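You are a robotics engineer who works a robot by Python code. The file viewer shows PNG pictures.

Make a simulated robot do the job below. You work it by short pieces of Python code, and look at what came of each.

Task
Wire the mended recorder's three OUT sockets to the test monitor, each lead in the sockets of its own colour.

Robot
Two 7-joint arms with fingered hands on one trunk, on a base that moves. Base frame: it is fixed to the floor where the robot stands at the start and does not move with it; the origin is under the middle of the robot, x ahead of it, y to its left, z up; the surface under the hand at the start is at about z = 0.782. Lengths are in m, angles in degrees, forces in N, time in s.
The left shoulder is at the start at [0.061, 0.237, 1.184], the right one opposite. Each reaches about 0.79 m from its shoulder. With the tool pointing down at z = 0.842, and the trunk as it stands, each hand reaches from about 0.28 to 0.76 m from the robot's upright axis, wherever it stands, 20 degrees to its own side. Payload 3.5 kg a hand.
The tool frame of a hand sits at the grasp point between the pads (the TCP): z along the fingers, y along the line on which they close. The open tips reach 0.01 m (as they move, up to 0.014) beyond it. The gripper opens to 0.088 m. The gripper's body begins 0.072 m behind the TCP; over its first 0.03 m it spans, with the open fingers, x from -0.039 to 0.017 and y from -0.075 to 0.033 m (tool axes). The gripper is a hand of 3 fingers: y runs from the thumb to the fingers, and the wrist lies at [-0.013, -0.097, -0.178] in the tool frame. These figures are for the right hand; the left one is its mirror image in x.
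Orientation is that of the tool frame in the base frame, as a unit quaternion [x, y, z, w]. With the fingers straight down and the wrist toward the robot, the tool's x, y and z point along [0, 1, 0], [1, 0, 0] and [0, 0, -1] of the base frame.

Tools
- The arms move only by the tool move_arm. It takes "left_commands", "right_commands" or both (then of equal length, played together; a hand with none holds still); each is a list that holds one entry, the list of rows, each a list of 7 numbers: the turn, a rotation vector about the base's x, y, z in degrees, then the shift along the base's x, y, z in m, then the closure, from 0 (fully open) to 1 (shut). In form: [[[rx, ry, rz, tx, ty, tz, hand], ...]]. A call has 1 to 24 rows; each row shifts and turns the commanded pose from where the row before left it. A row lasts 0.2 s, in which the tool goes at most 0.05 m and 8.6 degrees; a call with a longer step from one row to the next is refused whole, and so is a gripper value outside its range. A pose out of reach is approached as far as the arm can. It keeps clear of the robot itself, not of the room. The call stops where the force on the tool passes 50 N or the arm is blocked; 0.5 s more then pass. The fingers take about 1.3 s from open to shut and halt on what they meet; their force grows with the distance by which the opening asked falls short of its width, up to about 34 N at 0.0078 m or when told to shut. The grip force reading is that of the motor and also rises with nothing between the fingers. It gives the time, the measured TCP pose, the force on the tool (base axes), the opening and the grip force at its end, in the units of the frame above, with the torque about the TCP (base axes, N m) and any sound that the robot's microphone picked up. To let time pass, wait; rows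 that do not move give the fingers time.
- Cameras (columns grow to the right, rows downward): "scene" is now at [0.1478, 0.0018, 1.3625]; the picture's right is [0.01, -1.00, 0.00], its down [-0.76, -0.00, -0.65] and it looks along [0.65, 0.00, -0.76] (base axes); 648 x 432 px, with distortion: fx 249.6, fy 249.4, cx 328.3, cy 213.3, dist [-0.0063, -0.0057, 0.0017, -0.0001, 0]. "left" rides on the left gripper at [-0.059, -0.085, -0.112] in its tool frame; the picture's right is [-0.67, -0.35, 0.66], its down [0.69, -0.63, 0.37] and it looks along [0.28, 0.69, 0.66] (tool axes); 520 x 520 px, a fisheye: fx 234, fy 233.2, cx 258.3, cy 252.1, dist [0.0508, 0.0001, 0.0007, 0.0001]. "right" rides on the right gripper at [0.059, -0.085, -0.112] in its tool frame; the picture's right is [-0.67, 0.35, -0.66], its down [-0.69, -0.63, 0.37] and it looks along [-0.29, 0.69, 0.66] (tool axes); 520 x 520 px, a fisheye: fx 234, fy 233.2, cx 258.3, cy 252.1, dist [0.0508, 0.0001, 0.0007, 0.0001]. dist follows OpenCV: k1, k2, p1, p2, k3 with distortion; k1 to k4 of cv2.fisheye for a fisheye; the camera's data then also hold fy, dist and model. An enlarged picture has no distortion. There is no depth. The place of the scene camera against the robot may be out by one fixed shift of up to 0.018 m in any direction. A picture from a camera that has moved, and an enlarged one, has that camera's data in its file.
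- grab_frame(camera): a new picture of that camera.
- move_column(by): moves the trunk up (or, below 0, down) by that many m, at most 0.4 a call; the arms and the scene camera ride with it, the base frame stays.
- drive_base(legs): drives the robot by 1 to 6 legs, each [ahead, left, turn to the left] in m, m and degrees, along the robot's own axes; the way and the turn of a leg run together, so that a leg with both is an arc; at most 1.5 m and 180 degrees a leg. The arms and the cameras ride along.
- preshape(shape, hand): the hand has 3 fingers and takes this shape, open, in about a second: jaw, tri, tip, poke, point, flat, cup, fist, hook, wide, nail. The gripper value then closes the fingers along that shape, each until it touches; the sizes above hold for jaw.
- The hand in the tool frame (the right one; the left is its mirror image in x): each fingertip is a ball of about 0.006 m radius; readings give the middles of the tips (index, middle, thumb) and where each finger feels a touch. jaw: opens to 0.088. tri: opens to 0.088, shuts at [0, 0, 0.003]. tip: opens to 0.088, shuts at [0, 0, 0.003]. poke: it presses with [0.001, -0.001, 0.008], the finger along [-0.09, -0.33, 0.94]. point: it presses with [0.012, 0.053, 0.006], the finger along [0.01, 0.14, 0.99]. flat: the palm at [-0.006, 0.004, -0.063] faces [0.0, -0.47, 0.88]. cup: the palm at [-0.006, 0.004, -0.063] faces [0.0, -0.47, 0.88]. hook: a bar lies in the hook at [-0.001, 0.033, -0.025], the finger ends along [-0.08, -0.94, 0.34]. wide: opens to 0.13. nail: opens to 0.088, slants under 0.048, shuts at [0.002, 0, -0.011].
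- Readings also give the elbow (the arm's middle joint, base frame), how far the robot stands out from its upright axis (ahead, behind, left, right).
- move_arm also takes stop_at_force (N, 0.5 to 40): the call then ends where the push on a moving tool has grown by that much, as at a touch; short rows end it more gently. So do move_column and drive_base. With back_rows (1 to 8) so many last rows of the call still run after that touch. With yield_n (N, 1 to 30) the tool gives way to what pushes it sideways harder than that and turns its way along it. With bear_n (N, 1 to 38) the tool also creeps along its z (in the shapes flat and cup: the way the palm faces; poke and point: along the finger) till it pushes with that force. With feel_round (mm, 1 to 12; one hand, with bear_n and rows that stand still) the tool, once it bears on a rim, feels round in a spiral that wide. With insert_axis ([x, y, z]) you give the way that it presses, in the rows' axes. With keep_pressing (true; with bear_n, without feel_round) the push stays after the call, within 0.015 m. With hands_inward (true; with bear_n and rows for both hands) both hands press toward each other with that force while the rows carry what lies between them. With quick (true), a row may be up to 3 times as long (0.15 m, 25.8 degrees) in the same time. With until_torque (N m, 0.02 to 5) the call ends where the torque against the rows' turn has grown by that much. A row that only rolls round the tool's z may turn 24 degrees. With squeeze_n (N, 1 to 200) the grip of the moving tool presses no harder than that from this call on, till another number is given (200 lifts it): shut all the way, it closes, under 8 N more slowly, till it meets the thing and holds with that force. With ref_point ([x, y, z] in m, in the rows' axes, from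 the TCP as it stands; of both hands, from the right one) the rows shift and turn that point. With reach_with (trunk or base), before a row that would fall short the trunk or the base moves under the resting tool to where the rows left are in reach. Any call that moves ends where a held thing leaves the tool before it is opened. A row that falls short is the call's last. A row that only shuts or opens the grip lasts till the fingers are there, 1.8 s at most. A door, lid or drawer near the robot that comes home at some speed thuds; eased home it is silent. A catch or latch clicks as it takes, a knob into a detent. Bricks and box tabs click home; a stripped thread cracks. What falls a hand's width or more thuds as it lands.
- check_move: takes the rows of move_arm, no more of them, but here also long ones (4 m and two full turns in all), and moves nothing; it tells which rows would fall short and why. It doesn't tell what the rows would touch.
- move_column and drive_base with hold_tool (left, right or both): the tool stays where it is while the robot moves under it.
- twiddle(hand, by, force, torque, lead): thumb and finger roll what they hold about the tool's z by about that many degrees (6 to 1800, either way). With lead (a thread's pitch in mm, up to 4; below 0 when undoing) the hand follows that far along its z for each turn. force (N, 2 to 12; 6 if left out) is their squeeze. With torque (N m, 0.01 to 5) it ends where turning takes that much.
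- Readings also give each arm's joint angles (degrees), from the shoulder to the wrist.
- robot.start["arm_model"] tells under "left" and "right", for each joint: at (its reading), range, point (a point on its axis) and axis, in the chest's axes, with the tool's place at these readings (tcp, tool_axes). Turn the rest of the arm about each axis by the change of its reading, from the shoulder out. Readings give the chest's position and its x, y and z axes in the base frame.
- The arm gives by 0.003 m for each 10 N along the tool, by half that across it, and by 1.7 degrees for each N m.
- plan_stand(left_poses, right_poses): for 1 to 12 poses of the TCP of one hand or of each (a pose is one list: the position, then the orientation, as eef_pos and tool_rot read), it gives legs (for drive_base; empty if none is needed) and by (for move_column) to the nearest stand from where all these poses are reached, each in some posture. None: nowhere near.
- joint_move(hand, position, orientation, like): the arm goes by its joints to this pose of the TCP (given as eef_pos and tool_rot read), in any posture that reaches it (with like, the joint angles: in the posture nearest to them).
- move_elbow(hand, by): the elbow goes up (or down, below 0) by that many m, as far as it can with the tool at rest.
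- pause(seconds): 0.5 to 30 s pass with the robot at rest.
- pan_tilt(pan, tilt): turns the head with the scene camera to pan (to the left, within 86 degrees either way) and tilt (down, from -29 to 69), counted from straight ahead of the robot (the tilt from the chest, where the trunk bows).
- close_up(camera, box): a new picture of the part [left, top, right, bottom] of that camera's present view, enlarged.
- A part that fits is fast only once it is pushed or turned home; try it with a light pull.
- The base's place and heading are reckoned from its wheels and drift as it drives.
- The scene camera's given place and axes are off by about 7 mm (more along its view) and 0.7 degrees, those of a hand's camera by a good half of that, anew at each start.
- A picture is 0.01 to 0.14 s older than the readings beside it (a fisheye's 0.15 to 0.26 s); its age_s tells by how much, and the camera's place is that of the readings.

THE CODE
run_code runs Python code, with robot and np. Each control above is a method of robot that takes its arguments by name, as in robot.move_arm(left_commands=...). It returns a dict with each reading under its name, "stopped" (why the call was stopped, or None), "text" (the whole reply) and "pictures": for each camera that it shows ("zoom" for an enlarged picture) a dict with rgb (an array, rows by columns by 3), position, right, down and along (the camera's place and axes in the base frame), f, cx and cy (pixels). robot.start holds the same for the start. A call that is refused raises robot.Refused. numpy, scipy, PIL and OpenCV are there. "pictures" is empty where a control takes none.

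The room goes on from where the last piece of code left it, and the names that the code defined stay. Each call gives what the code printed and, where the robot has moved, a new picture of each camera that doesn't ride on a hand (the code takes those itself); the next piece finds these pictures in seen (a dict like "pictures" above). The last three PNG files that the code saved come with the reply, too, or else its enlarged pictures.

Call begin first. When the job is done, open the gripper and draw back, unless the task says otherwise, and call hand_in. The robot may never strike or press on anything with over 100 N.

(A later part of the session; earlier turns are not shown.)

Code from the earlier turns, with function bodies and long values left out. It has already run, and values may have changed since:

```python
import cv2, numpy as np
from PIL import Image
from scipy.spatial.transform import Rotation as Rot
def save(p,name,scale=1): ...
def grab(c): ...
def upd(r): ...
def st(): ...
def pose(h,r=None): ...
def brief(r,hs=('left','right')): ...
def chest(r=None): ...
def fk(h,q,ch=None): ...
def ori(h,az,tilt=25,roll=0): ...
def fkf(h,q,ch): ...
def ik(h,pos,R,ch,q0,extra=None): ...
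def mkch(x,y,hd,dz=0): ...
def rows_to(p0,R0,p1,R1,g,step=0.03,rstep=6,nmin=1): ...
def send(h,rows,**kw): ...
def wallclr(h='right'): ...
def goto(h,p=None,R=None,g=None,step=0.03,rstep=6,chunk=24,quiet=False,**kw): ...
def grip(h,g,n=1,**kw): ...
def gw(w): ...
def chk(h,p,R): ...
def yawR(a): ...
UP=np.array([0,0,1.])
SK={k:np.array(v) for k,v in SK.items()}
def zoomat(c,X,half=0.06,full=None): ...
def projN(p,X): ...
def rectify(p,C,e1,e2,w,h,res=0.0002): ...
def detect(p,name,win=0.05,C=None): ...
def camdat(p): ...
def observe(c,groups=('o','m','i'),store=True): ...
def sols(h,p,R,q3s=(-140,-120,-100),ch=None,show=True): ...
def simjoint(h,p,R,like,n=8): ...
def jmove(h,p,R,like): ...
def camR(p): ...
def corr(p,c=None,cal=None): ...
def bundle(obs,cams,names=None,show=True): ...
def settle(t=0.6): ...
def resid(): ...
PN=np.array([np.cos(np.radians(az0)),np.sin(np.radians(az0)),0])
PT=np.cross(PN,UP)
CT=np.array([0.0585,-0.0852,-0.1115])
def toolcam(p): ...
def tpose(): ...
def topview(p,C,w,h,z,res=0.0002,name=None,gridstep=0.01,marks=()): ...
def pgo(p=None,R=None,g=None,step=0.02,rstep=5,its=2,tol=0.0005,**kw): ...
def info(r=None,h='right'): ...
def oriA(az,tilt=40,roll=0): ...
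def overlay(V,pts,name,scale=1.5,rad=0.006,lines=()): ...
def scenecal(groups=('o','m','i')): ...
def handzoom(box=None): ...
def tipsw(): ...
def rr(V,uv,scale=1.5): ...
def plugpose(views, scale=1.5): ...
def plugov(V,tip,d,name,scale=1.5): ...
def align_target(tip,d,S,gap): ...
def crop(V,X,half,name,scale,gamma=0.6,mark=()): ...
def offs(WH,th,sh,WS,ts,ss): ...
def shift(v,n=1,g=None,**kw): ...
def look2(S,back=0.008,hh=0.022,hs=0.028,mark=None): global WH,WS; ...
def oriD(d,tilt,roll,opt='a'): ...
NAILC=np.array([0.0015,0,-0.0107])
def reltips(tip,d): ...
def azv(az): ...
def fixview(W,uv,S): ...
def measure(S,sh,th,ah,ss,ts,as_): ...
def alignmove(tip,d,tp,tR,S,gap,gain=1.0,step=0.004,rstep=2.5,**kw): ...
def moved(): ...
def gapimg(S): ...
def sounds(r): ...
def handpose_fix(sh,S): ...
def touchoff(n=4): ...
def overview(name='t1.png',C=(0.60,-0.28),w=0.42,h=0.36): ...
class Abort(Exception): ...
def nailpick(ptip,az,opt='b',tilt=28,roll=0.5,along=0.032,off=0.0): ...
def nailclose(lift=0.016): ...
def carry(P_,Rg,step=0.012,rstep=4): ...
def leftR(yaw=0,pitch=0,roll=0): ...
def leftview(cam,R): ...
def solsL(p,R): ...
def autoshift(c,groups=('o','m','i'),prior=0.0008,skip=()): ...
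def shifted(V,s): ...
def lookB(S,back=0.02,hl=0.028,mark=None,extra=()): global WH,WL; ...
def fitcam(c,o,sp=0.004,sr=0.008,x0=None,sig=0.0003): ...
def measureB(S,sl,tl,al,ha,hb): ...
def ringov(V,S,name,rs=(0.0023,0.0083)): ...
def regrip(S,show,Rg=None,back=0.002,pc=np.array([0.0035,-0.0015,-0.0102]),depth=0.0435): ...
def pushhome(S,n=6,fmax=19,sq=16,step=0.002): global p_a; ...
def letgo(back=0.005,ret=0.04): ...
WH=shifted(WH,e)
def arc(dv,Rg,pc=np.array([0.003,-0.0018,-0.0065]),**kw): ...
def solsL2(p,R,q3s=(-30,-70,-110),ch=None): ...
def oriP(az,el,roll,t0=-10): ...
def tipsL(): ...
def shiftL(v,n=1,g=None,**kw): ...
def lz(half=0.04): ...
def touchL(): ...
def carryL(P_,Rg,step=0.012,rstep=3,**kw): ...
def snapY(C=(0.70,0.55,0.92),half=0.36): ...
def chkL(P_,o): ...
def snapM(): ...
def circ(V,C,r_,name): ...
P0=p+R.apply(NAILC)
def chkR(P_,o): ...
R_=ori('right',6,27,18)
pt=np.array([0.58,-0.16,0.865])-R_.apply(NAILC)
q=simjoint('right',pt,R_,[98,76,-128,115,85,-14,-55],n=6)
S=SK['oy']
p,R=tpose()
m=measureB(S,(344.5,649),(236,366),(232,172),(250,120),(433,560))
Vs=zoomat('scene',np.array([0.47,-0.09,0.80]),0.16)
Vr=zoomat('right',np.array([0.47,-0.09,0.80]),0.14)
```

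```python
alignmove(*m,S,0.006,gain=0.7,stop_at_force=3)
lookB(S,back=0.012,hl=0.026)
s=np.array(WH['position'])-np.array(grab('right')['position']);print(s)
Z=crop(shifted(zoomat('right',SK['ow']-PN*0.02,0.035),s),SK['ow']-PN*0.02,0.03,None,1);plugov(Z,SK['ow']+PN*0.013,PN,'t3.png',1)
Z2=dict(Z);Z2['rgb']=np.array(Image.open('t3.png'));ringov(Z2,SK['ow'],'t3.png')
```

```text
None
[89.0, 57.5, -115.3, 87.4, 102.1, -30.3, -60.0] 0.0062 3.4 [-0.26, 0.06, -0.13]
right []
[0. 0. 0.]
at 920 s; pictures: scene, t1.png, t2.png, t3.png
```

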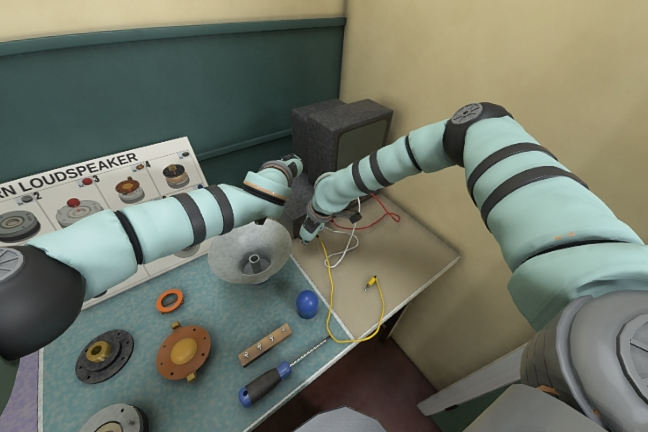

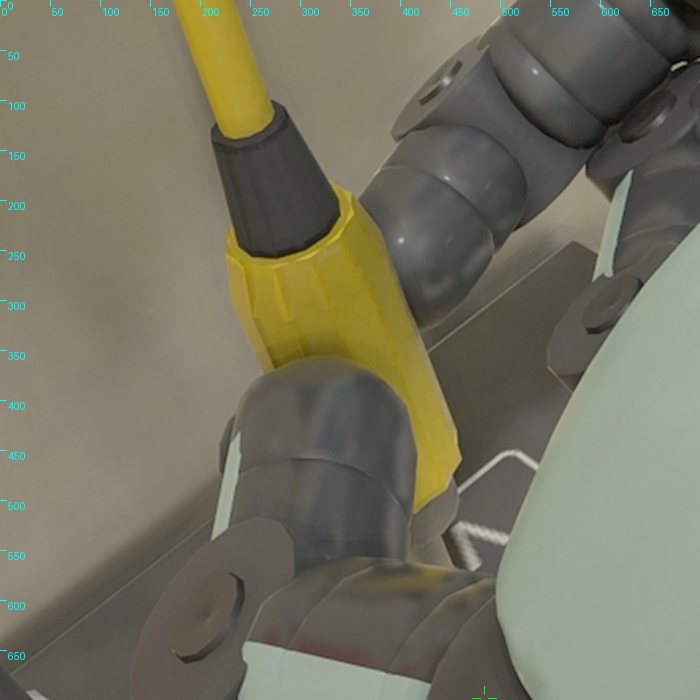

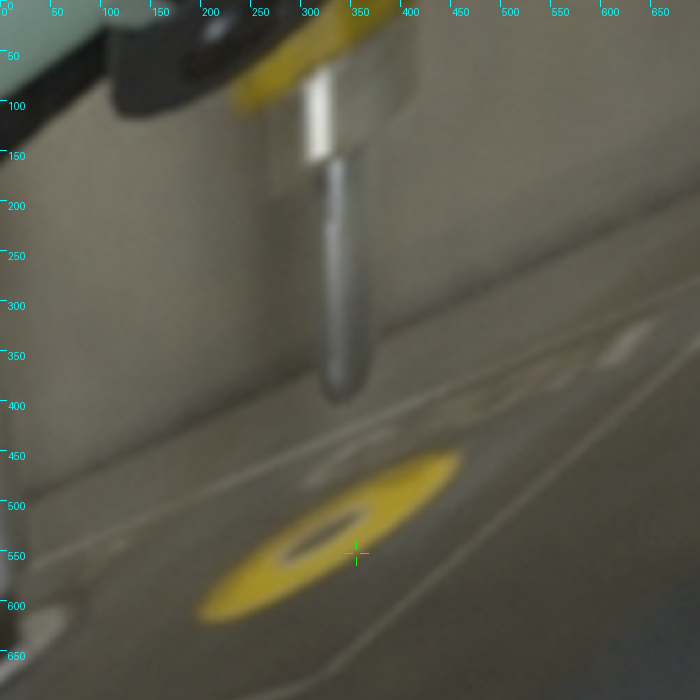

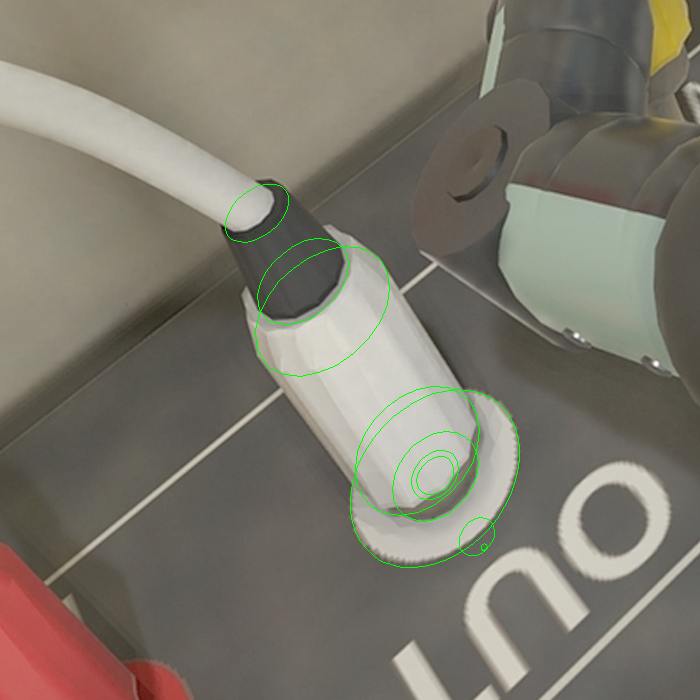

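```python
m=measureB(S,(329.5,537.5),(344,404),(345,160),(250,120),(430,560))
alignmove(*m,S,0.0025,gain=0.6,stop_at_force=3)
lookB(S,back=0.008,hl=0.02)
s=np.array(WH['position'])-np.array(grab('right')['position']);print(s)
Z=crop(shifted(zoomat('right',SK['ow']-PN*0.02,0.035),s),SK['ow']-PN*0.02,0.03,None,1);ringov(Z,SK['ow'],'t3.png')
```

```text
tip-socket mm: axial -7.2 right -0.7 up -1.0 az 3.8 el 1.6 plane angle 61
in tool: tip [-0.0258 -0.0037  0.0066] d [-0.8985 -0.0864  0.4304] mid [ 0.003  -0.001  -0.0071]
None
[88.0, 57.0, -113.2, 84.8, 107.5, -33.4, -65.1] 0.0062 3.2 [0.1, 0.45, 0.01]
right []
[0. 0. 0.]
at 921 s; pictures: scene, t1.png, t2.png, t3.png
```

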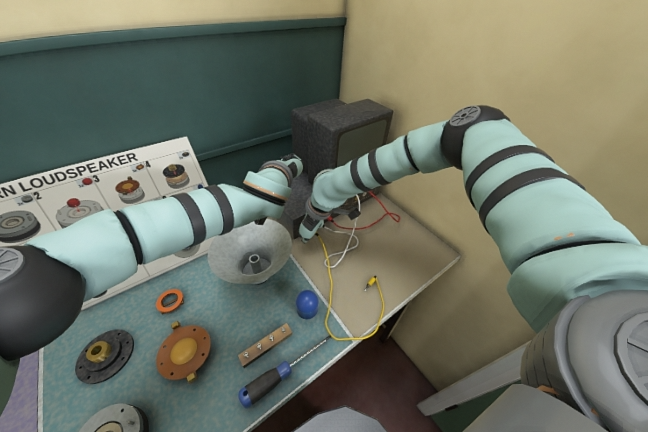

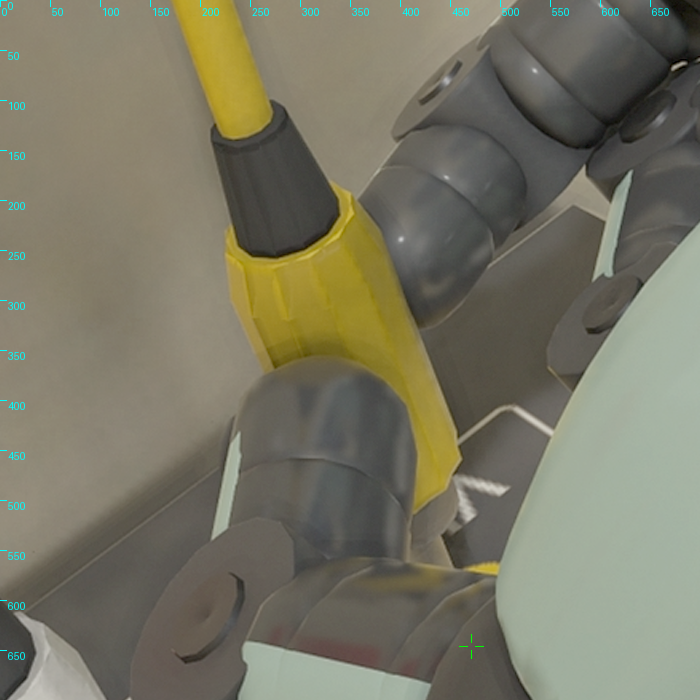

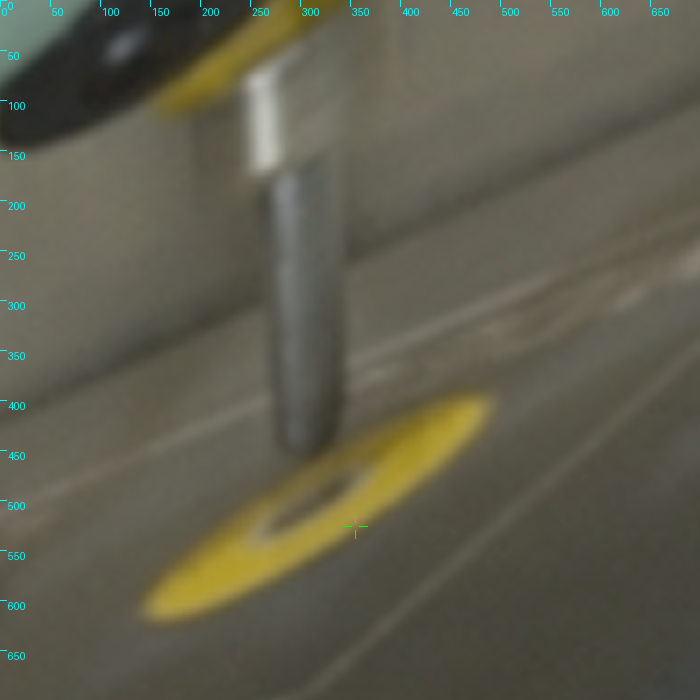

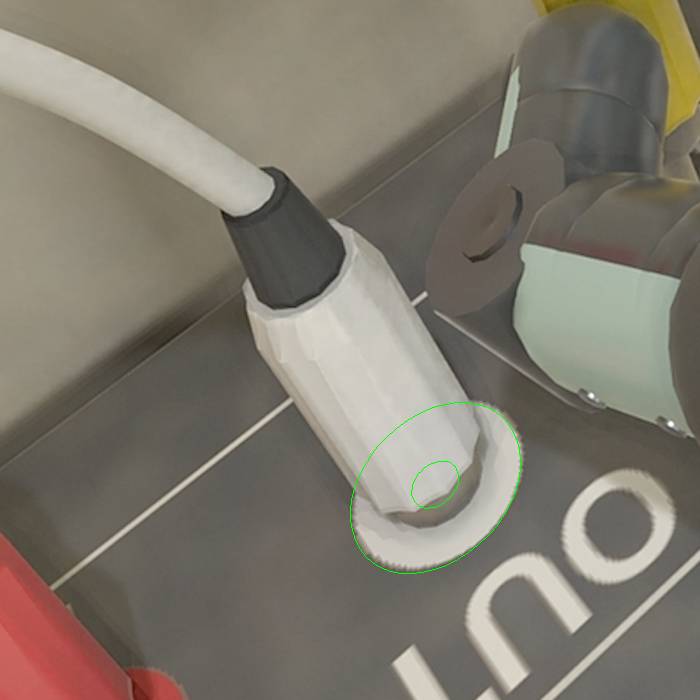

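```python
m=measureB(S,(317,507),(308,460),(304,175),(249,120),(429,560))
o=m[0]-S;lat=o-PN*(o@PN)
if np.linalg.norm(lat)>0.0004: shift(-lat,1);settle()
p_a=tpose()[0]
r=shift(PN*0.006,6,stop_at_force=3);print(r['stopped'],sounds(r));settle();moved()
lookB(S,back=0.008,hl=0.02)
```

```text
tip-socket mm: axial -2.3 right 0.5 up -0.1 az 4.4 el 1.2 plane angle 61
in tool: tip [-0.0264 -0.003   0.0077] d [-0.9015 -0.0983  0.4214] mid [ 0.0024  0.0001 -0.0058]
None []
moved ax,right,up [ 5.8 -0.7 -0.1] F ax,right,up [-2. -0. -0.] w 0.0063 g 5.4
right []
at 924 s; pictures: scene, t1.png, t2.png
```

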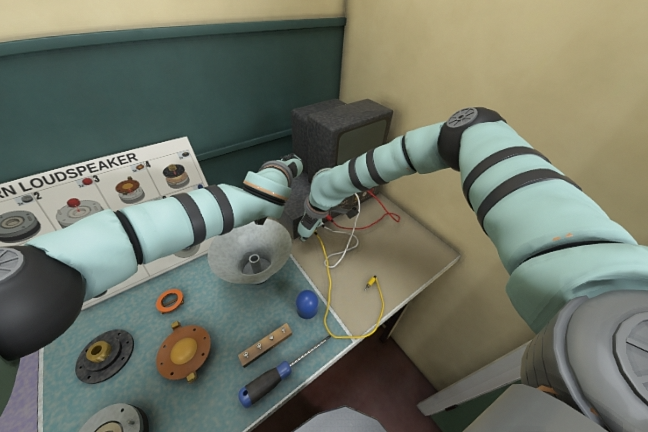

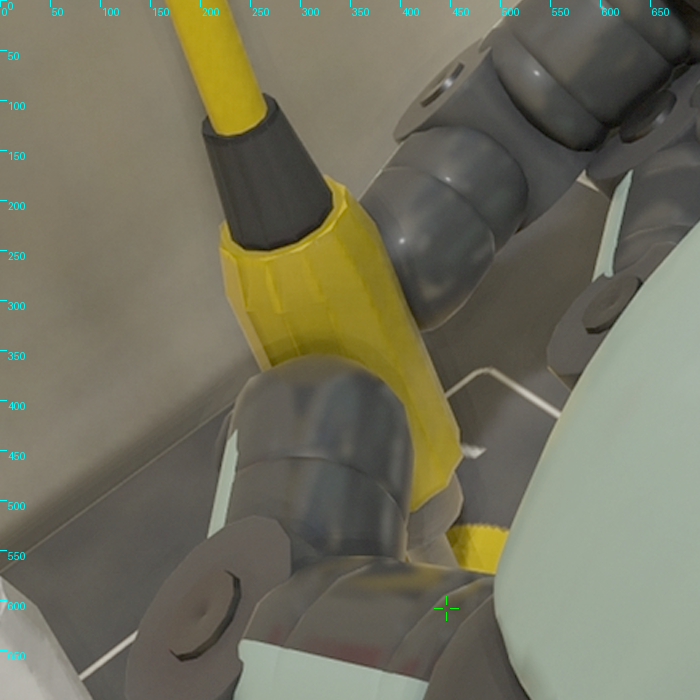

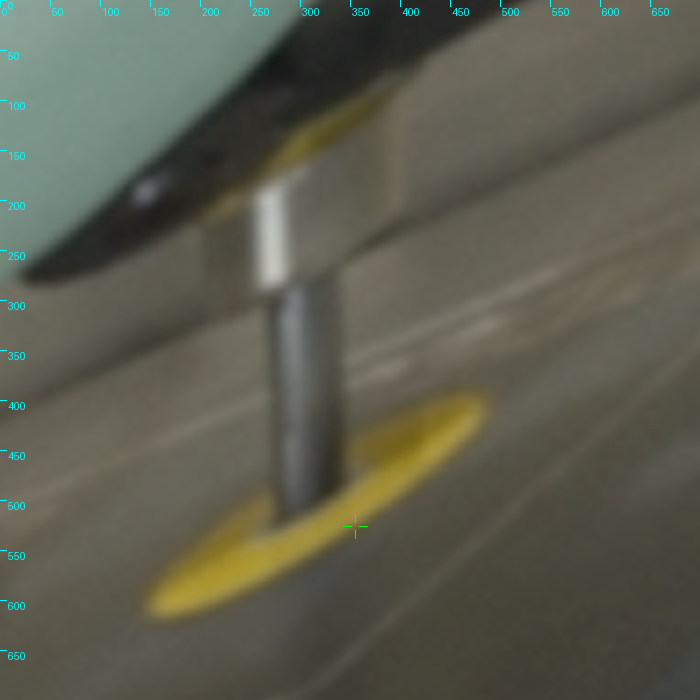

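```python
r=shift(PN*0.008,8,stop_at_force=7,squeeze_n=11);print(r['stopped'],sounds(r));settle();moved();touchoff(2)
if -np.array(st()['right_mean force'])@PN<6.5: pushhome(S,n=1,fmax=10,sq=14)
lookB(S,back=0.012,hl=0.028)
plugov(WH,S+PN*0.009,PN,'t1.png',1)
Vs=zoomat('scene',S+[-0.03,0.03,0.04],0.18);save(Vs['rgb'],'t3.png')
```

```text
None []
moved ax,right,up [11.1 -1.1  0.2] F ax,right,up [-6.4 -0.4 -0.5] w 0.0052 g 11.0
touch-centre (tool) mm [[-3.0, -5.1, 3.2], [-0.9, 3.8, 3.0]] axial [4.4 1.9] perp up [-1.6 -2.3] [[0.0032, 0.0086, -0.0106], [-0.0071, -0.0017, -0.0485], [0.0031, -0.0106, -0.0111]] F [-6.4 -0.4 -0.3]
None [] moved ax,right,up [2.8 0.6 0.8] F ax,right,up [-7.4 -0.2 -0.1] w 0.0055 g 13.7
right []
at 929 s; pictures: scene, t2.png, t1.png, t3.png
```

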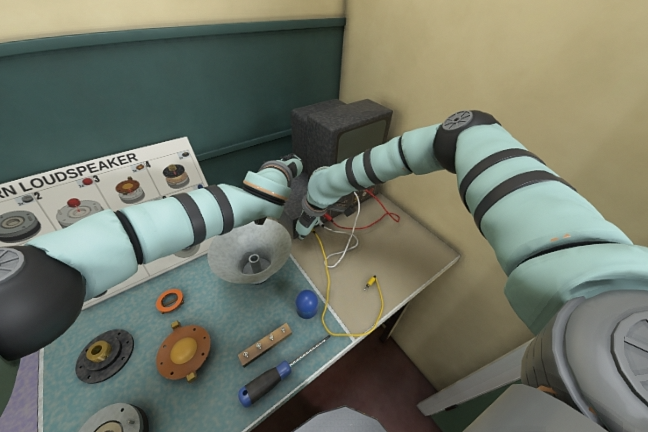

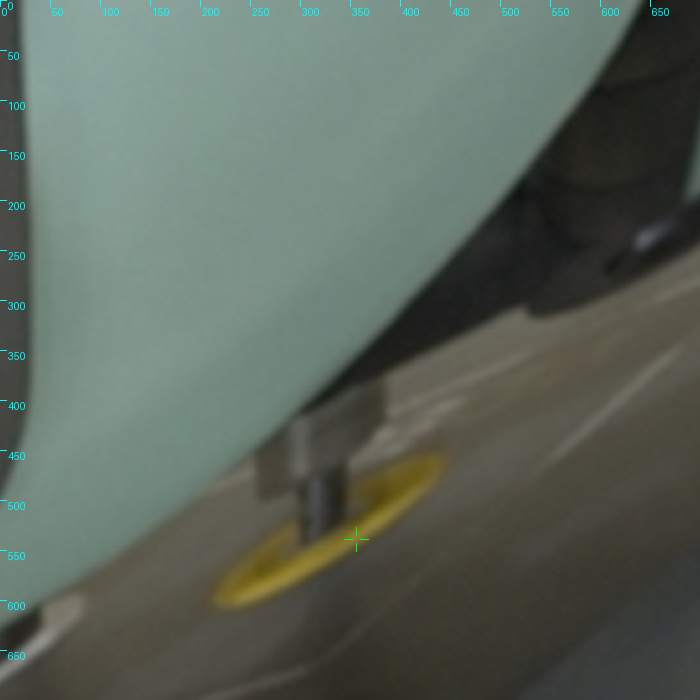

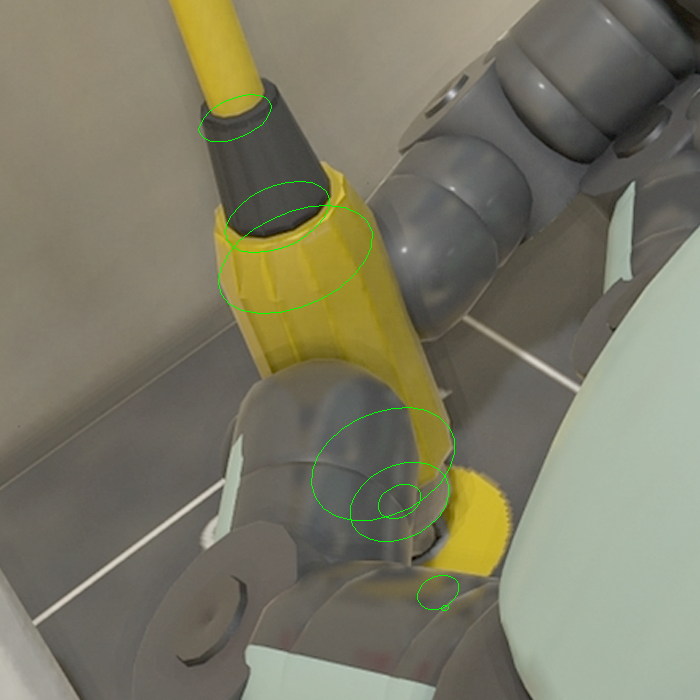

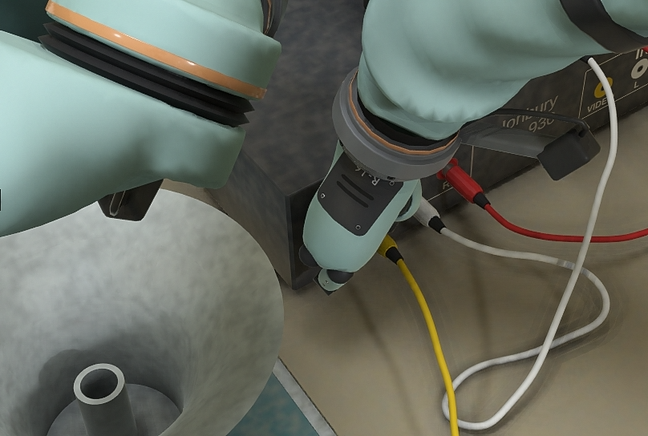

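```python
regrip(S,0.004,Rg=ori('right',5.5,26,33),back=0.0035,pc=np.array([0.003,-0.002,-0.0102]))
lookB(S,back=0.02,hl=0.035)
plugov(WH,S+PN*0.009,PN,'t1.png',1)
Vs=zoomat('scene',S+[-0.03,0.03,0.04],0.18);save(Vs['rgb'],'t3.png')
```

```text
F [-1.6 -0.1  0. ]
right []
None
[[-34.0, -15.8, -10.7], [-39.5, -16.9, 26.3], [-32.3, 11.9, 9.5]] None
right ['iy']
  shift mm [ 0.3  0.5 -0.3] res [0.1]
at 934 s; pictures: scene, t2.png, t1.png, t3.png
```

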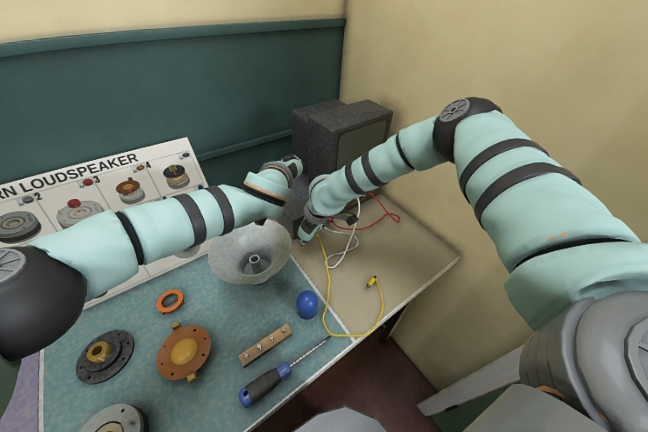

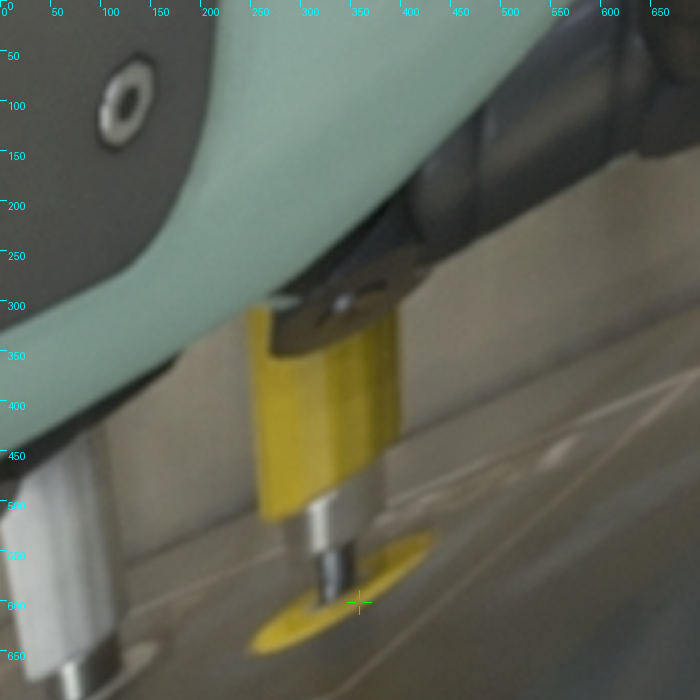

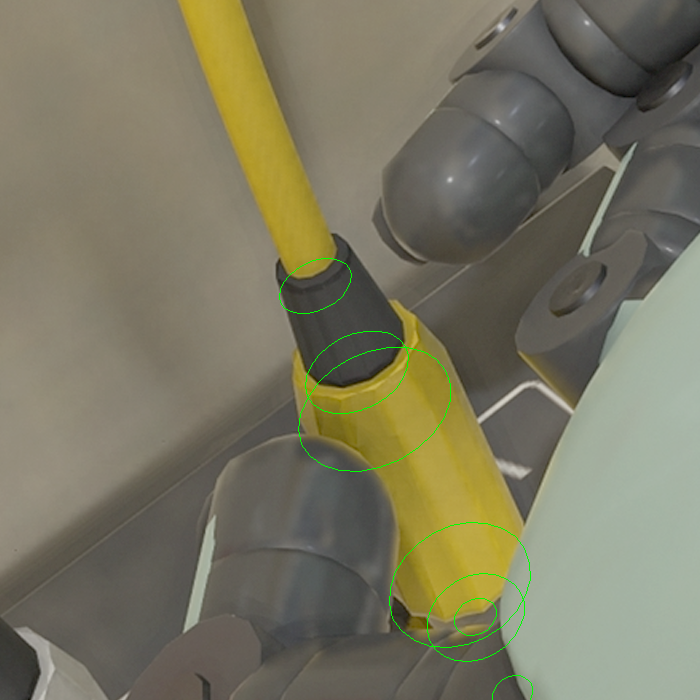

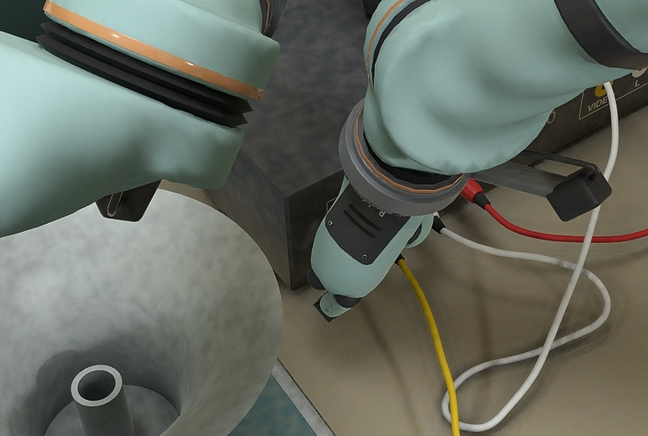

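```python
shift(PT*0.0008-UP*0.0004,1);settle()
grip('right',1.0,squeeze_n=5);settle();o=touchoff(2)
print(st()['right_width'])
F=np.array(st()['right_mean force'])@np.array([PN,PT,UP]).T
if o is not None and np.abs(F[1:]).max()<1.5 and st()['right_width']>0.003:
    pushhome(S,n=7)
lookB(S,back=0.02,hl=0.035)
```

```text
touch-centre (tool) mm [[-0.5, -3.4, 1.1], [-1.9, 4.0, 1.0]] axial [0.9 2.2] perp up [-0.8 -0.1] [[0.0022, 0.0068, -0.0101], [-0.007, -0.0031, -0.0462], [0.0027, -0.0113, -0.011]] F [-0.8 -0.1 -0.2]
0.0046
None [] moved ax,right,up [1.1 0.5 0.5] F ax,right,up [-5.2  0.1  0.3] w 0.0041 g 15.6
None [] moved ax,right,up [1.8 0.6 1.2] F ax,right,up [-7.8 -0.3 -0.1] w 0.0041 g 16.4
None [] moved ax,right,up [ 2.   1.8 -0.1] F ax,right,up [-10.3  -0.    0.3] w 0.0042 g 16.0
None [] moved ax,right,up [4.  1.6 1.1] F ax,right,up [-12.1  -0.1   0.3] w 0.0047 g 16.5
None ['heard: snap'] moved ax,right,up [7.9 0.2 0.9] F ax,right,up [-9.8 -0.   0.1] w 0.0048 g 15.9
right ['iy']
  shift mm [ 0.2  0.5 -0.5] res [0.1]
at 943 s; pictures: scene, t1.png, t2.png
```

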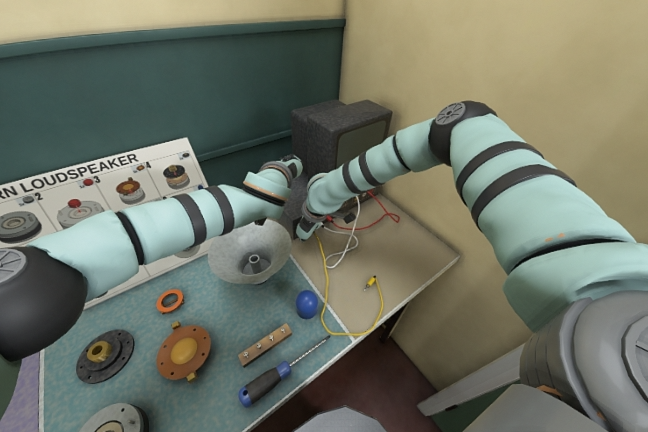

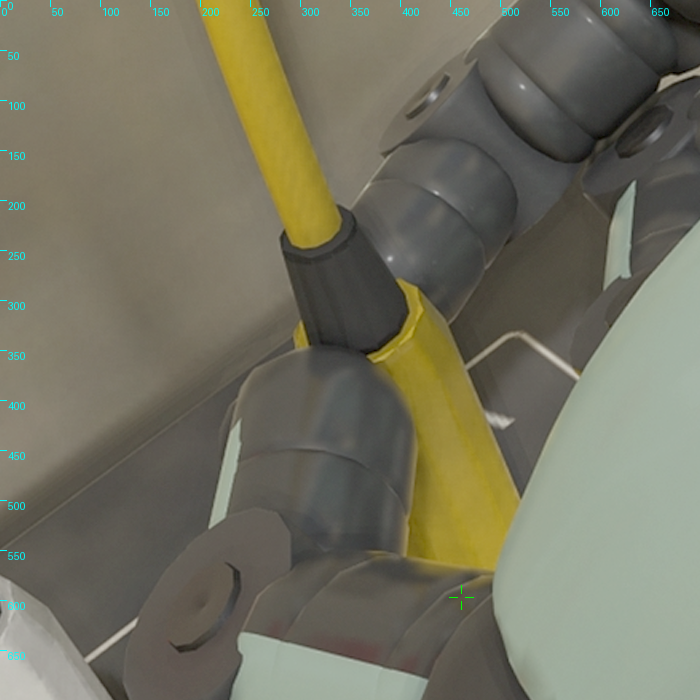

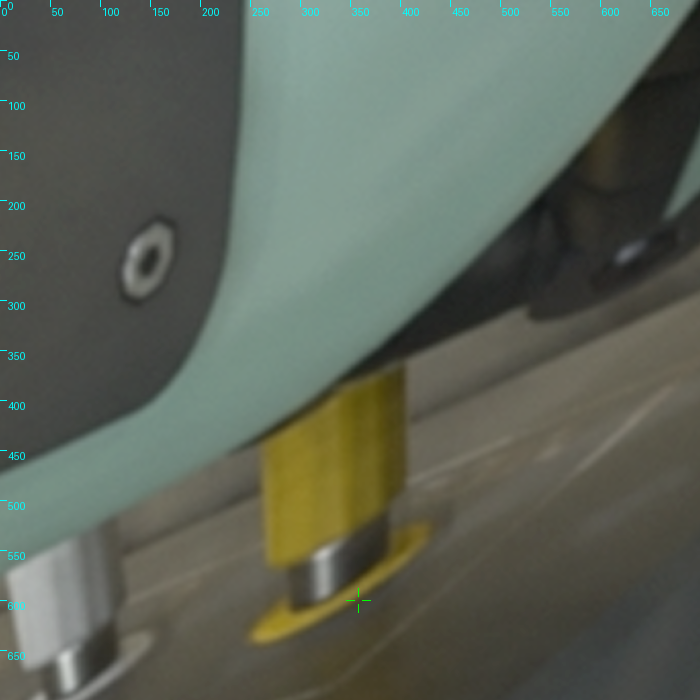

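```python
pushhome(S,n=2,fmax=12,step=0.0015)
letgo(back=0.007,ret=0.01)
r=shift(UP*0.035-PN*0.012,5,stop_at_force=3);print(r['stopped'])
r=goto('right',[0.64,-0.17,0.90],ori('right',0,27,28),g=gw(0.024),step=0.012,rstep=3)
settle()
overview('t2.png',C=(0.55,-0.2),w=0.46,h=0.40)
z=zoomat('left',SK['ow']-PN*0.02,0.06);save(z['rgb'],'t1.png')
```

```text
None [] moved ax,right,up [ 0.4  0.1 -0. ] F ax,right,up [-12.7   0.1  -0.2] w 0.0049 g 15.9
F [ 1.4 -0.5  0.8]
None
None
right at [ 0.6411 -0.169   0.9015] err [0.0011 0.001  0.0015] 0.43 F [-0.4, -0.3, -0.2] w 0.023 g 0.2 elb [0.3962, -0.3141, 1.2794] q [101.4, 75.3, -122.9, 111.2, 86.1, -30.7, -37.2]
at 954 s; pictures: scene, t2.png, t1.png
```

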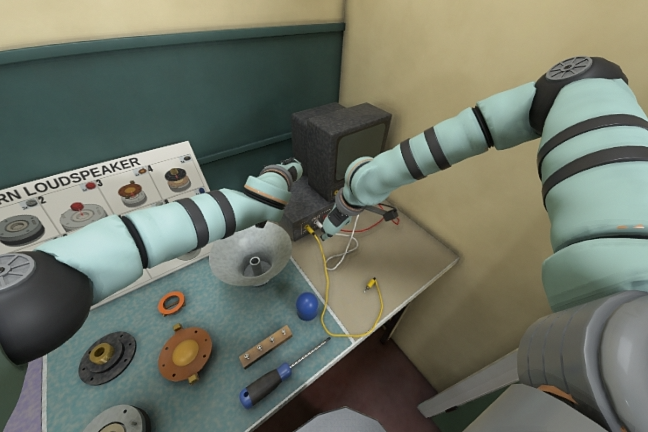

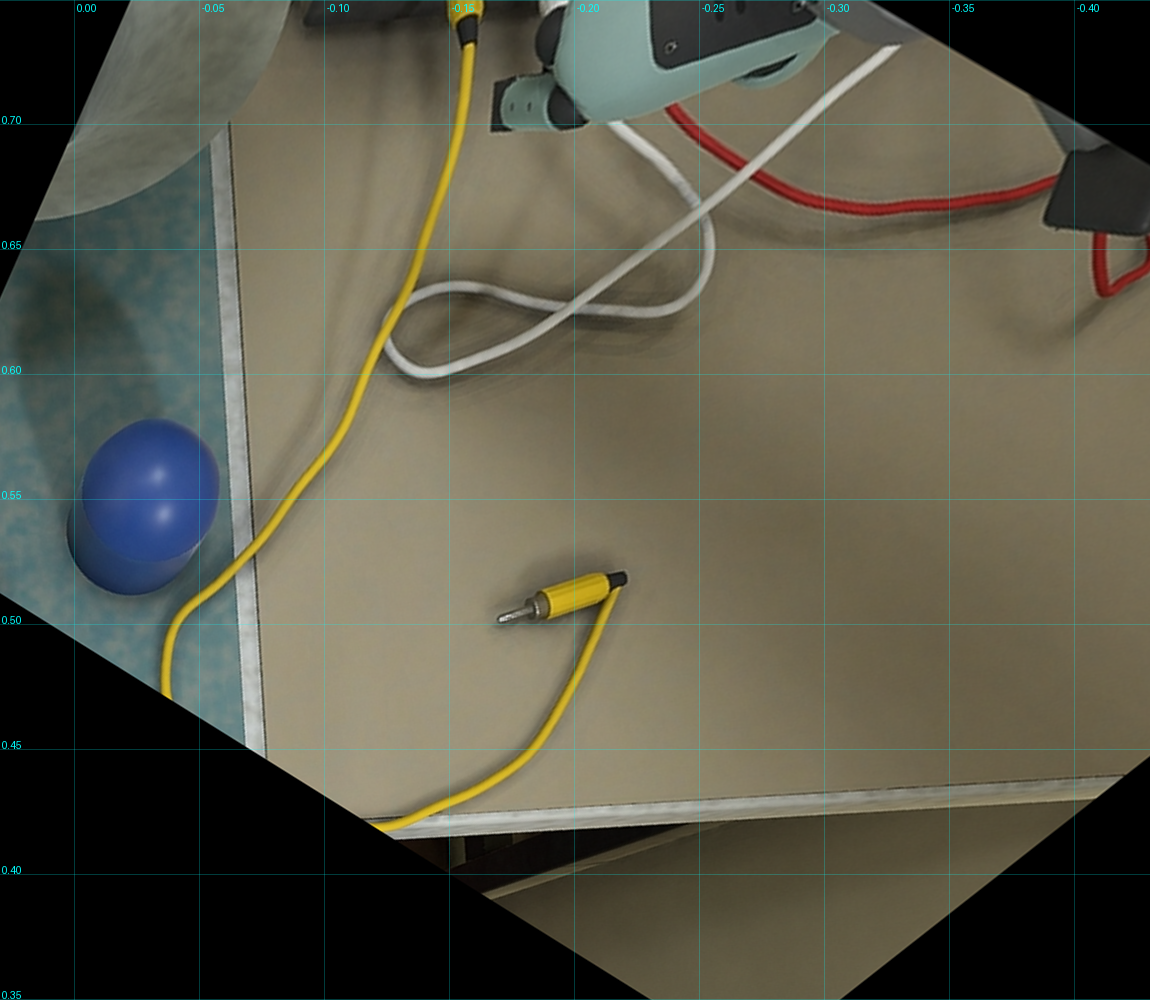

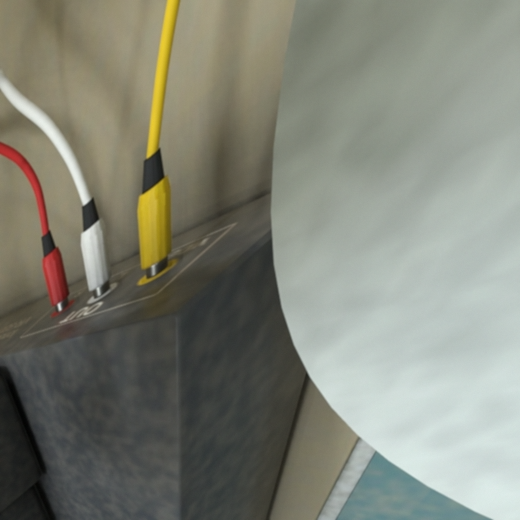

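```python
Py=np.array([0.511,-0.198,0.788])
for o in [(109,28,0.5),(109,10,0.5),(80,28,0.5),(50,28,5),(25,28,15)]:
    R_=ori('right',*o);p=Py-R_.apply(NAILC);print(o,'cam',(p+R_.apply(CT)).round(3));sols('right',p,R_,q3s=(-135,-110))
R_=ori('right',5.5,26,32);print('my');sols('right',SK['my']-PN*0.04-R_.apply(NAILC),R_,q3s=(-135,-110));
```

```text
(109, 28, 0.5) cam [ 0.623 -0.263  0.851]
     [  86   52 -135   75  -60   85  -50] elb [ 0.467 -0.257  1.183]
     [  77   58 -118   76  159  -93 -170] elb [ 0.444 -0.283  1.161]
     [  73   59 -110   76  -84   97  -45] elb [ 0.434 -0.292  1.15 ]
(109, 10, 0.5) cam [ 0.615 -0.24   0.878]
     [  90   52 -135   86  -73   75  -21] elb [ 0.473 -0.249  1.201]
     [  90   52 -135   86  149  -76 -159] elb [ 0.473 -0.249  1.201]
     [  76   60 -110   87  -96   92  -20] elb [ 0.438 -0.29   1.162]
     [  76   60 -110   87  138  -92 -145] elb [ 0.438 -0.29   1.161]
(80, 28, 0.5) cam [ 0.577 -0.309  0.851]
     [  84   60 -135   78  -41   76  -37] elb [ 0.442 -0.289  1.187]
     [  70   66 -110   78  -63   84  -28] elb [ 0.406 -0.319  1.157]
     [  67   67 -103   78  162  -86 -157] elb [ 0.398 -0.325  1.149]
(50, 28, 5) cam [ 0.509 -0.324  0.857]
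     [  83   71 -135   90  -20   51  -21] elb [ 0.402 -0.326  1.205]
     [  68   77 -110   91  -43   56   -7] elb [ 0.363 -0.351  1.177]
     [  63   78 -103   91  162  -57 -153] elb [ 0.354 -0.355  1.169]
(25, 28, 15) cam [ 0.45  -0.299  0.87 ]
     [  84   78 -135  107    0   16   -8] elb [ 0.371 -0.346  1.22 ]
     [  76   82 -124  107  162  -17 -157] elb [ 0.352 -0.357  1.209]
     [  86   77 -139  107 -161  -16  170] elb [ 0.378 -0.341  1.225]
     [  66   84 -110  108  -47   20   31] elb [ 0.331 -0.367  1.194]
     [  66   84 -110  107  143  -20 -139] elb [ 0.331 -0.367  1.194]
my
     [ 103   64 -135   80  -51   29   65] elb [ 0.439 -0.28   1.27 ]
     [ 103   64 -135   80  144  -29 -100] elb [ 0.439 -0.28   1.27 ]
     [  89   70 -110   81  -79   41   76] elb [ 0.416 -0.312  1.232]
     [  89   70 -110   81  122  -41  -83] elb [ 0.416 -0.312  1.232]
at 954 s; pictures: none, as the robot has not moved
```

```python
R_=ori('right',70,26,8)
q=simjoint('right',[0.54,-0.20,0.90],R_,[100,62,-135,92,-45,65,-20],n=8)
```

```text
target [ 105.   76. -139.   95.  -45.   72.  -20.] 0.0 0.0
 tcp [ 0.64  -0.17   0.903] cam [ 0.535 -0.211  1.006] wr [ 0.569 -0.179  1.093] elb [ 0.396 -0.318  1.277]
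 tcp [ 0.679 -0.164  0.919] cam [ 0.562 -0.223  0.996] wr [ 0.573 -0.194  1.089] elb [ 0.395 -0.318  1.278]
 tcp [ 0.699 -0.15   0.935] cam [ 0.583 -0.232  0.991] wr [ 0.576 -0.208  1.086] elb [ 0.395 -0.318  1.279]
 tcp [ 0.696 -0.133  0.943] cam [ 0.597 -0.24   0.988] wr [ 0.58  -0.224  1.083] elb [ 0.394 -0.319  1.28 ]
 tcp [ 0.673 -0.123  0.941] cam [ 0.601 -0.251  0.985] wr [ 0.582 -0.239  1.081] elb [ 0.393 -0.319  1.281]
 tcp [ 0.635 -0.128  0.929] cam [ 0.597 -0.266  0.982] wr [ 0.584 -0.255  1.079] elb [ 0.392 -0.319  1.282]
 tcp [ 0.588 -0.154  0.912] cam [ 0.587 -0.29   0.981] wr [ 0.585 -0.271  1.078] elb [ 0.391 -0.32   1.284]
 tcp [ 0.54 -0.2   0.9 ] cam [ 0.574 -0.321  0.986] wr [ 0.586 -0.287  1.078] elb [ 0.39  -0.32   1.285]
at 954 s; pictures: none, as the robot has not moved
```

```python
r=goto('right',[0.575,-0.19,0.88],ori('right',8,28,12),step=0.012,rstep=3)
R_=ori('right',55,26,6)
q=simjoint('right',[0.545,-0.21,0.885],R_,[100,72,-135,100,-35,52,-15],n=8)
```

```text
right at [ 0.5734 -0.1939  0.8803] err [-0.0016 -0.0039  0.0003] 0.29 F [0.0, -0.4, -0.4] w 0.023 g 0.1 elb [0.3096, -0.3642, 1.2449] q [83.3, 93.2, -110.0, 115.7, 128.7, -25.1, -98.3]
target [ 105.   79. -140.   95.  -37.   67.  -13.] 0.0 0.0
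 tcp [ 0.571 -0.193  0.882] cam [ 0.477 -0.275  0.969] wr [ 0.508 -0.263  1.062] elb [ 0.311 -0.37   1.241]
 tcp [ 0.619 -0.219  0.888] cam [ 0.504 -0.287  0.961] wr [ 0.517 -0.268  1.056] elb [ 0.322 -0.366  1.243]
 tcp [ 0.658 -0.222  0.907] cam [ 0.533 -0.294  0.956] wr [ 0.526 -0.274  1.052] elb [ 0.332 -0.362  1.245]
 tcp [ 0.678 -0.205  0.926] cam [ 0.557 -0.294  0.955] wr [ 0.535 -0.28   1.05 ] elb [ 0.343 -0.357  1.248]
 tcp [ 0.672 -0.179  0.933] cam [ 0.57  -0.291  0.954] wr [ 0.544 -0.286  1.049] elb [ 0.352 -0.351  1.253]
 tcp [ 0.642 -0.161  0.925] cam [ 0.571 -0.293  0.954] wr [ 0.553 -0.294  1.05 ] elb [ 0.362 -0.345  1.258]
 tcp [ 0.596 -0.168  0.904] cam [ 0.562 -0.307  0.956] wr [ 0.562 -0.301  1.054] elb [ 0.37  -0.338  1.264]
 tcp [ 0.545 -0.21   0.885] cam [ 0.549 -0.338  0.968] wr [ 0.572 -0.31   1.06 ] elb [ 0.378 -0.331  1.271]
at 955 s; pictures: scene
```

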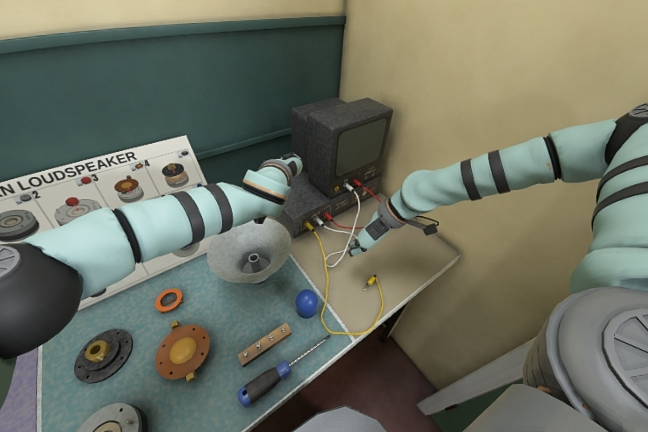

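```python
def fkpose(q,h='right'):
    p,Q,pts=fkf(h,np.array(q,float),chest());return p,Rot.from_matrix(Q)
qa=[100,84,-134,116,110,-6,-80];qb=[100,82,-135,114,-30,8,50];qc=[102,78,-137,98,-37,60,-10]
q0=np.array(st()['right_joint angles'],float)
for A_,B_ in ((q0,qa),(qa,qb),(qb,qc)):
    print([fkpose(np.array(A_)+(np.array(B_)-np.array(A_))*s)[0].round(3).tolist() for s in np.linspace(0,1,5)], fkf('right',np.array(B_,float),chest())[2][3].round(3))
```

```text
[[0.571, -0.193, 0.882], [0.575, -0.188, 0.874], [0.578, -0.185, 0.869], [0.581, -0.182, 0.865], [0.584, -0.181, 0.864]] [ 0.356 -0.347  1.262]
[[0.584, -0.181, 0.864], [0.597, -0.183, 0.867], [0.602, -0.176, 0.87], [0.597, -0.169, 0.867], [0.585, -0.172, 0.859]] [ 0.365 -0.342  1.26 ]
[[0.585, -0.172, 0.859], [0.576, -0.178, 0.855], [0.567, -0.183, 0.856], [0.557, -0.187, 0.861], [0.548, -0.189, 0.872]] [ 0.383 -0.33   1.264]
at 955 s; pictures: none, as the robot has not moved
```

```python
for qq in (qa,qb,qc):
    p,R=fkpose(qq);r=jmove('right',p,R,qq)
Rg=ori('right',85,25,2)
r=goto('right',np.array([0.52,-0.2,0.86])-Rg.apply(NAILC),Rg,g=gw(0.02),step=0.012,rstep=4,chunk=6)
Rg=ori('right',109,24,0.5)
r=goto('right',np.array([0.511,-0.198,0.83])-Rg.apply(NAILC),Rg,step=0.01,rstep=4,stop_at_force=4)
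settle()
V=zoomat('right',np.array([0.51,-0.195,0.788]),0.07)
topview(V,(0.51,-0.195),0.12,0.12,0.788,0.00017,'t1.png',0.01,marks=tipsw())
print(tipsw().round(4))
Vs=zoomat('scene',np.array([0.58,-0.23,0.84]),0.2);save(Vs['rgb'],'t2.png')
f=grab('left');save(f['rgb'],'t3.png')
```

```text
t 956.3 stopped None
right [0.5839, -0.1816, 0.8633] [-0.034, 0.961, -0.109, 0.252] F [-0.6, -0.3, -1.1] M [0.01, -0.01, 0.01] w 0.023 g 0.0 elb [0.3432, -0.3486, 1.255] q [93.8, 86.8, -125.9, 116.3, 105.2, -10.3, -74.9]
t 959.0 stopped None
right [0.5847, -0.1716, 0.8589] [-0.078, 0.959, -0.089, 0.258] F [0.0, 0.7, -1.1] M [0.0, -0.04, -0.01] w 0.023 g 0.0 elb [0.3643, -0.3347, 1.2679] q [100.8, 82.0, -136.3, 114.2, -24.9, 7.9, 44.9]
t 960.5 stopped None
right [0.549, -0.1884, 0.8756] [-0.473, 0.845, 0.046, 0.245] F [-0.1, 0.2, -0.1] M [-0.02, 0.0, 0.04] w 0.023 g 0.1 elb [0.3728, -0.3328, 1.2633] q [99.7, 80.3, -132.9, 98.8, -40.8, 61.0, -7.8]
right at [ 0.5217 -0.196   0.8487] err [ 0.0009 -0.0018 -0.0022] 0.21 F [-0.2, -0.5, 0.2] w 0.0198 g 0.1 elb [0.4109, -0.3114, 1.231] q [91.8, 70.7, -126.7, 88.7, -59.9, 84.7, -28.1]
right at [ 0.5084 -0.1922  0.8215] err [-0.0008  0.0004  0.0007] 0.14 F [0.2, 0.0, 0.1] w 0.0198 g 0.0 elb [0.4451, -0.285, 1.2127] q [92.0, 63.2, -127.6, 89.0, -73.5, 89.4, -38.5]
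[[ 0.4965 -0.2043  0.8289]
 [ 0.516  -0.1998  0.8607]
 [ 0.5263 -0.1936  0.83  ]]
at 965 s; pictures: scene, t1.png, t2.png, t3.png
```

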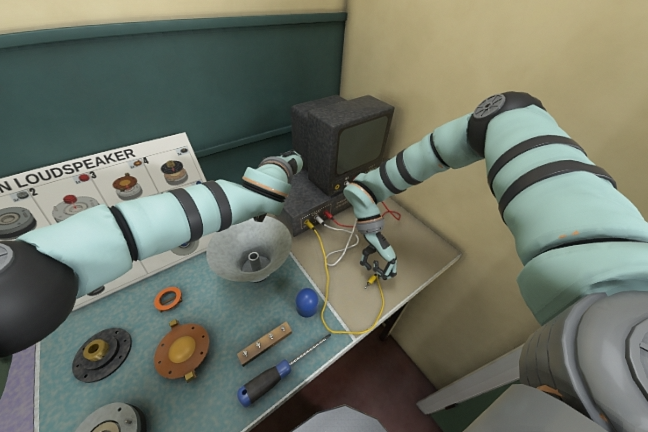

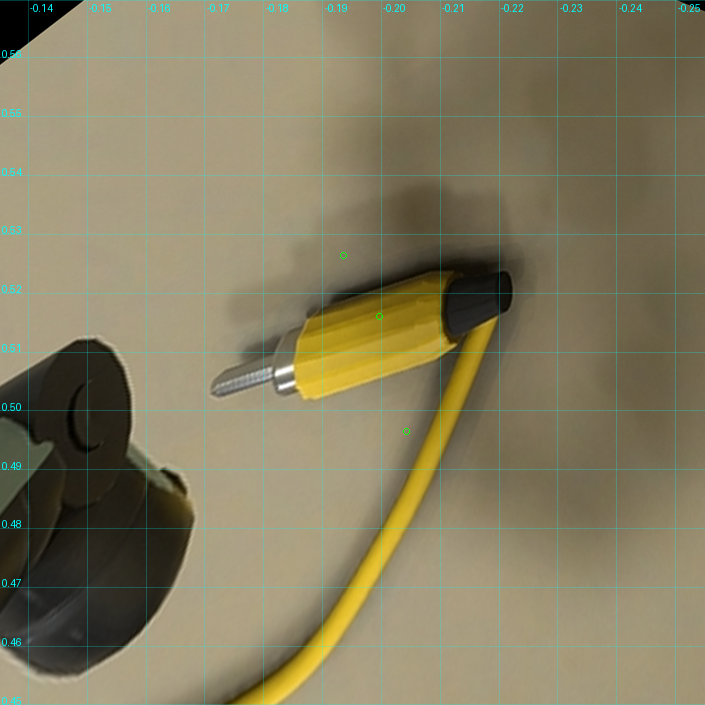

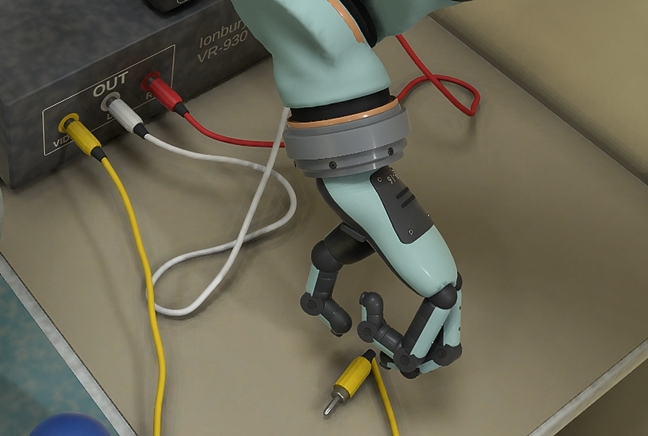

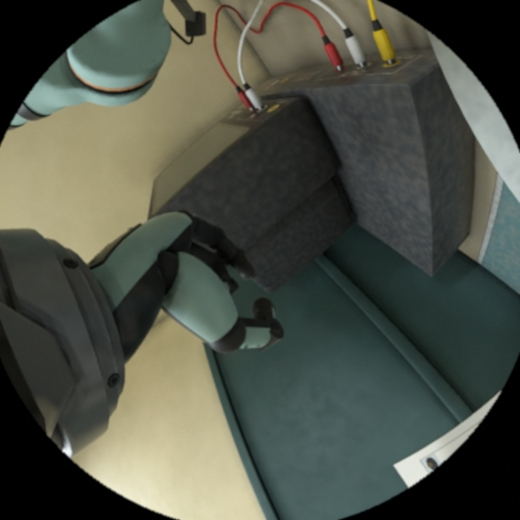

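```python
grip('right',gw(0.0168));settle()
gp=nailpick((0.5035,-0.171),108,tilt=25,along=0.026,off=-0.0006)
print(st()['right_elbow'],st()['right_joint angles'])
save(handzoom()['rgb'],'t1.png')
Vs=zoomat('scene',np.array([0.51,-0.2,0.80]),0.07);save(Vs['rgb'],'t2.png')
Z=zoomat('left',np.array([0.63,-0.26,0.85]),0.1);save(Z['rgb'],'t3.png')
```

```text
at [ 0.509  -0.1889  0.7995] err mm [-1.4  1.   0.5] 0.39 F [-0.34, -0.09, -0.24] w 0.0152 g 0.0 elb [0.4495, -0.2826, 1.1962] q [88.2, 61.1, -126.3, 86.0, -72.1, 87.6, -39.1]
at [ 0.5111 -0.1886  0.7884] err mm [0.7 1.3 0.4] 0.26 F [-0.24, -0.21, 0.39] w 0.0152 g 0.0 elb [0.4522, -0.2804, 1.1848] q [86.3, 59.7, -125.8, 83.5, -71.5, 87.3, -39.8]
stopped in row 11 (right hand): the force on the tool changed by as much as was asked; the commanded pose now lies on the row's line, as far along as the tool got
[[0.4991, -0.2012, 0.7873], [0.5177, -0.1984, 0.819], [0.5282, -0.1925, 0.7887]] None [0.33, 0.03, 0.48]
[0.4519, -0.2793, 1.1745] [85.2, 59.0, -125.6, 82.2, -71.4, 87.0, -40.2]
at 973 s; pictures: scene, t1.png, t2.png, t3.png
```

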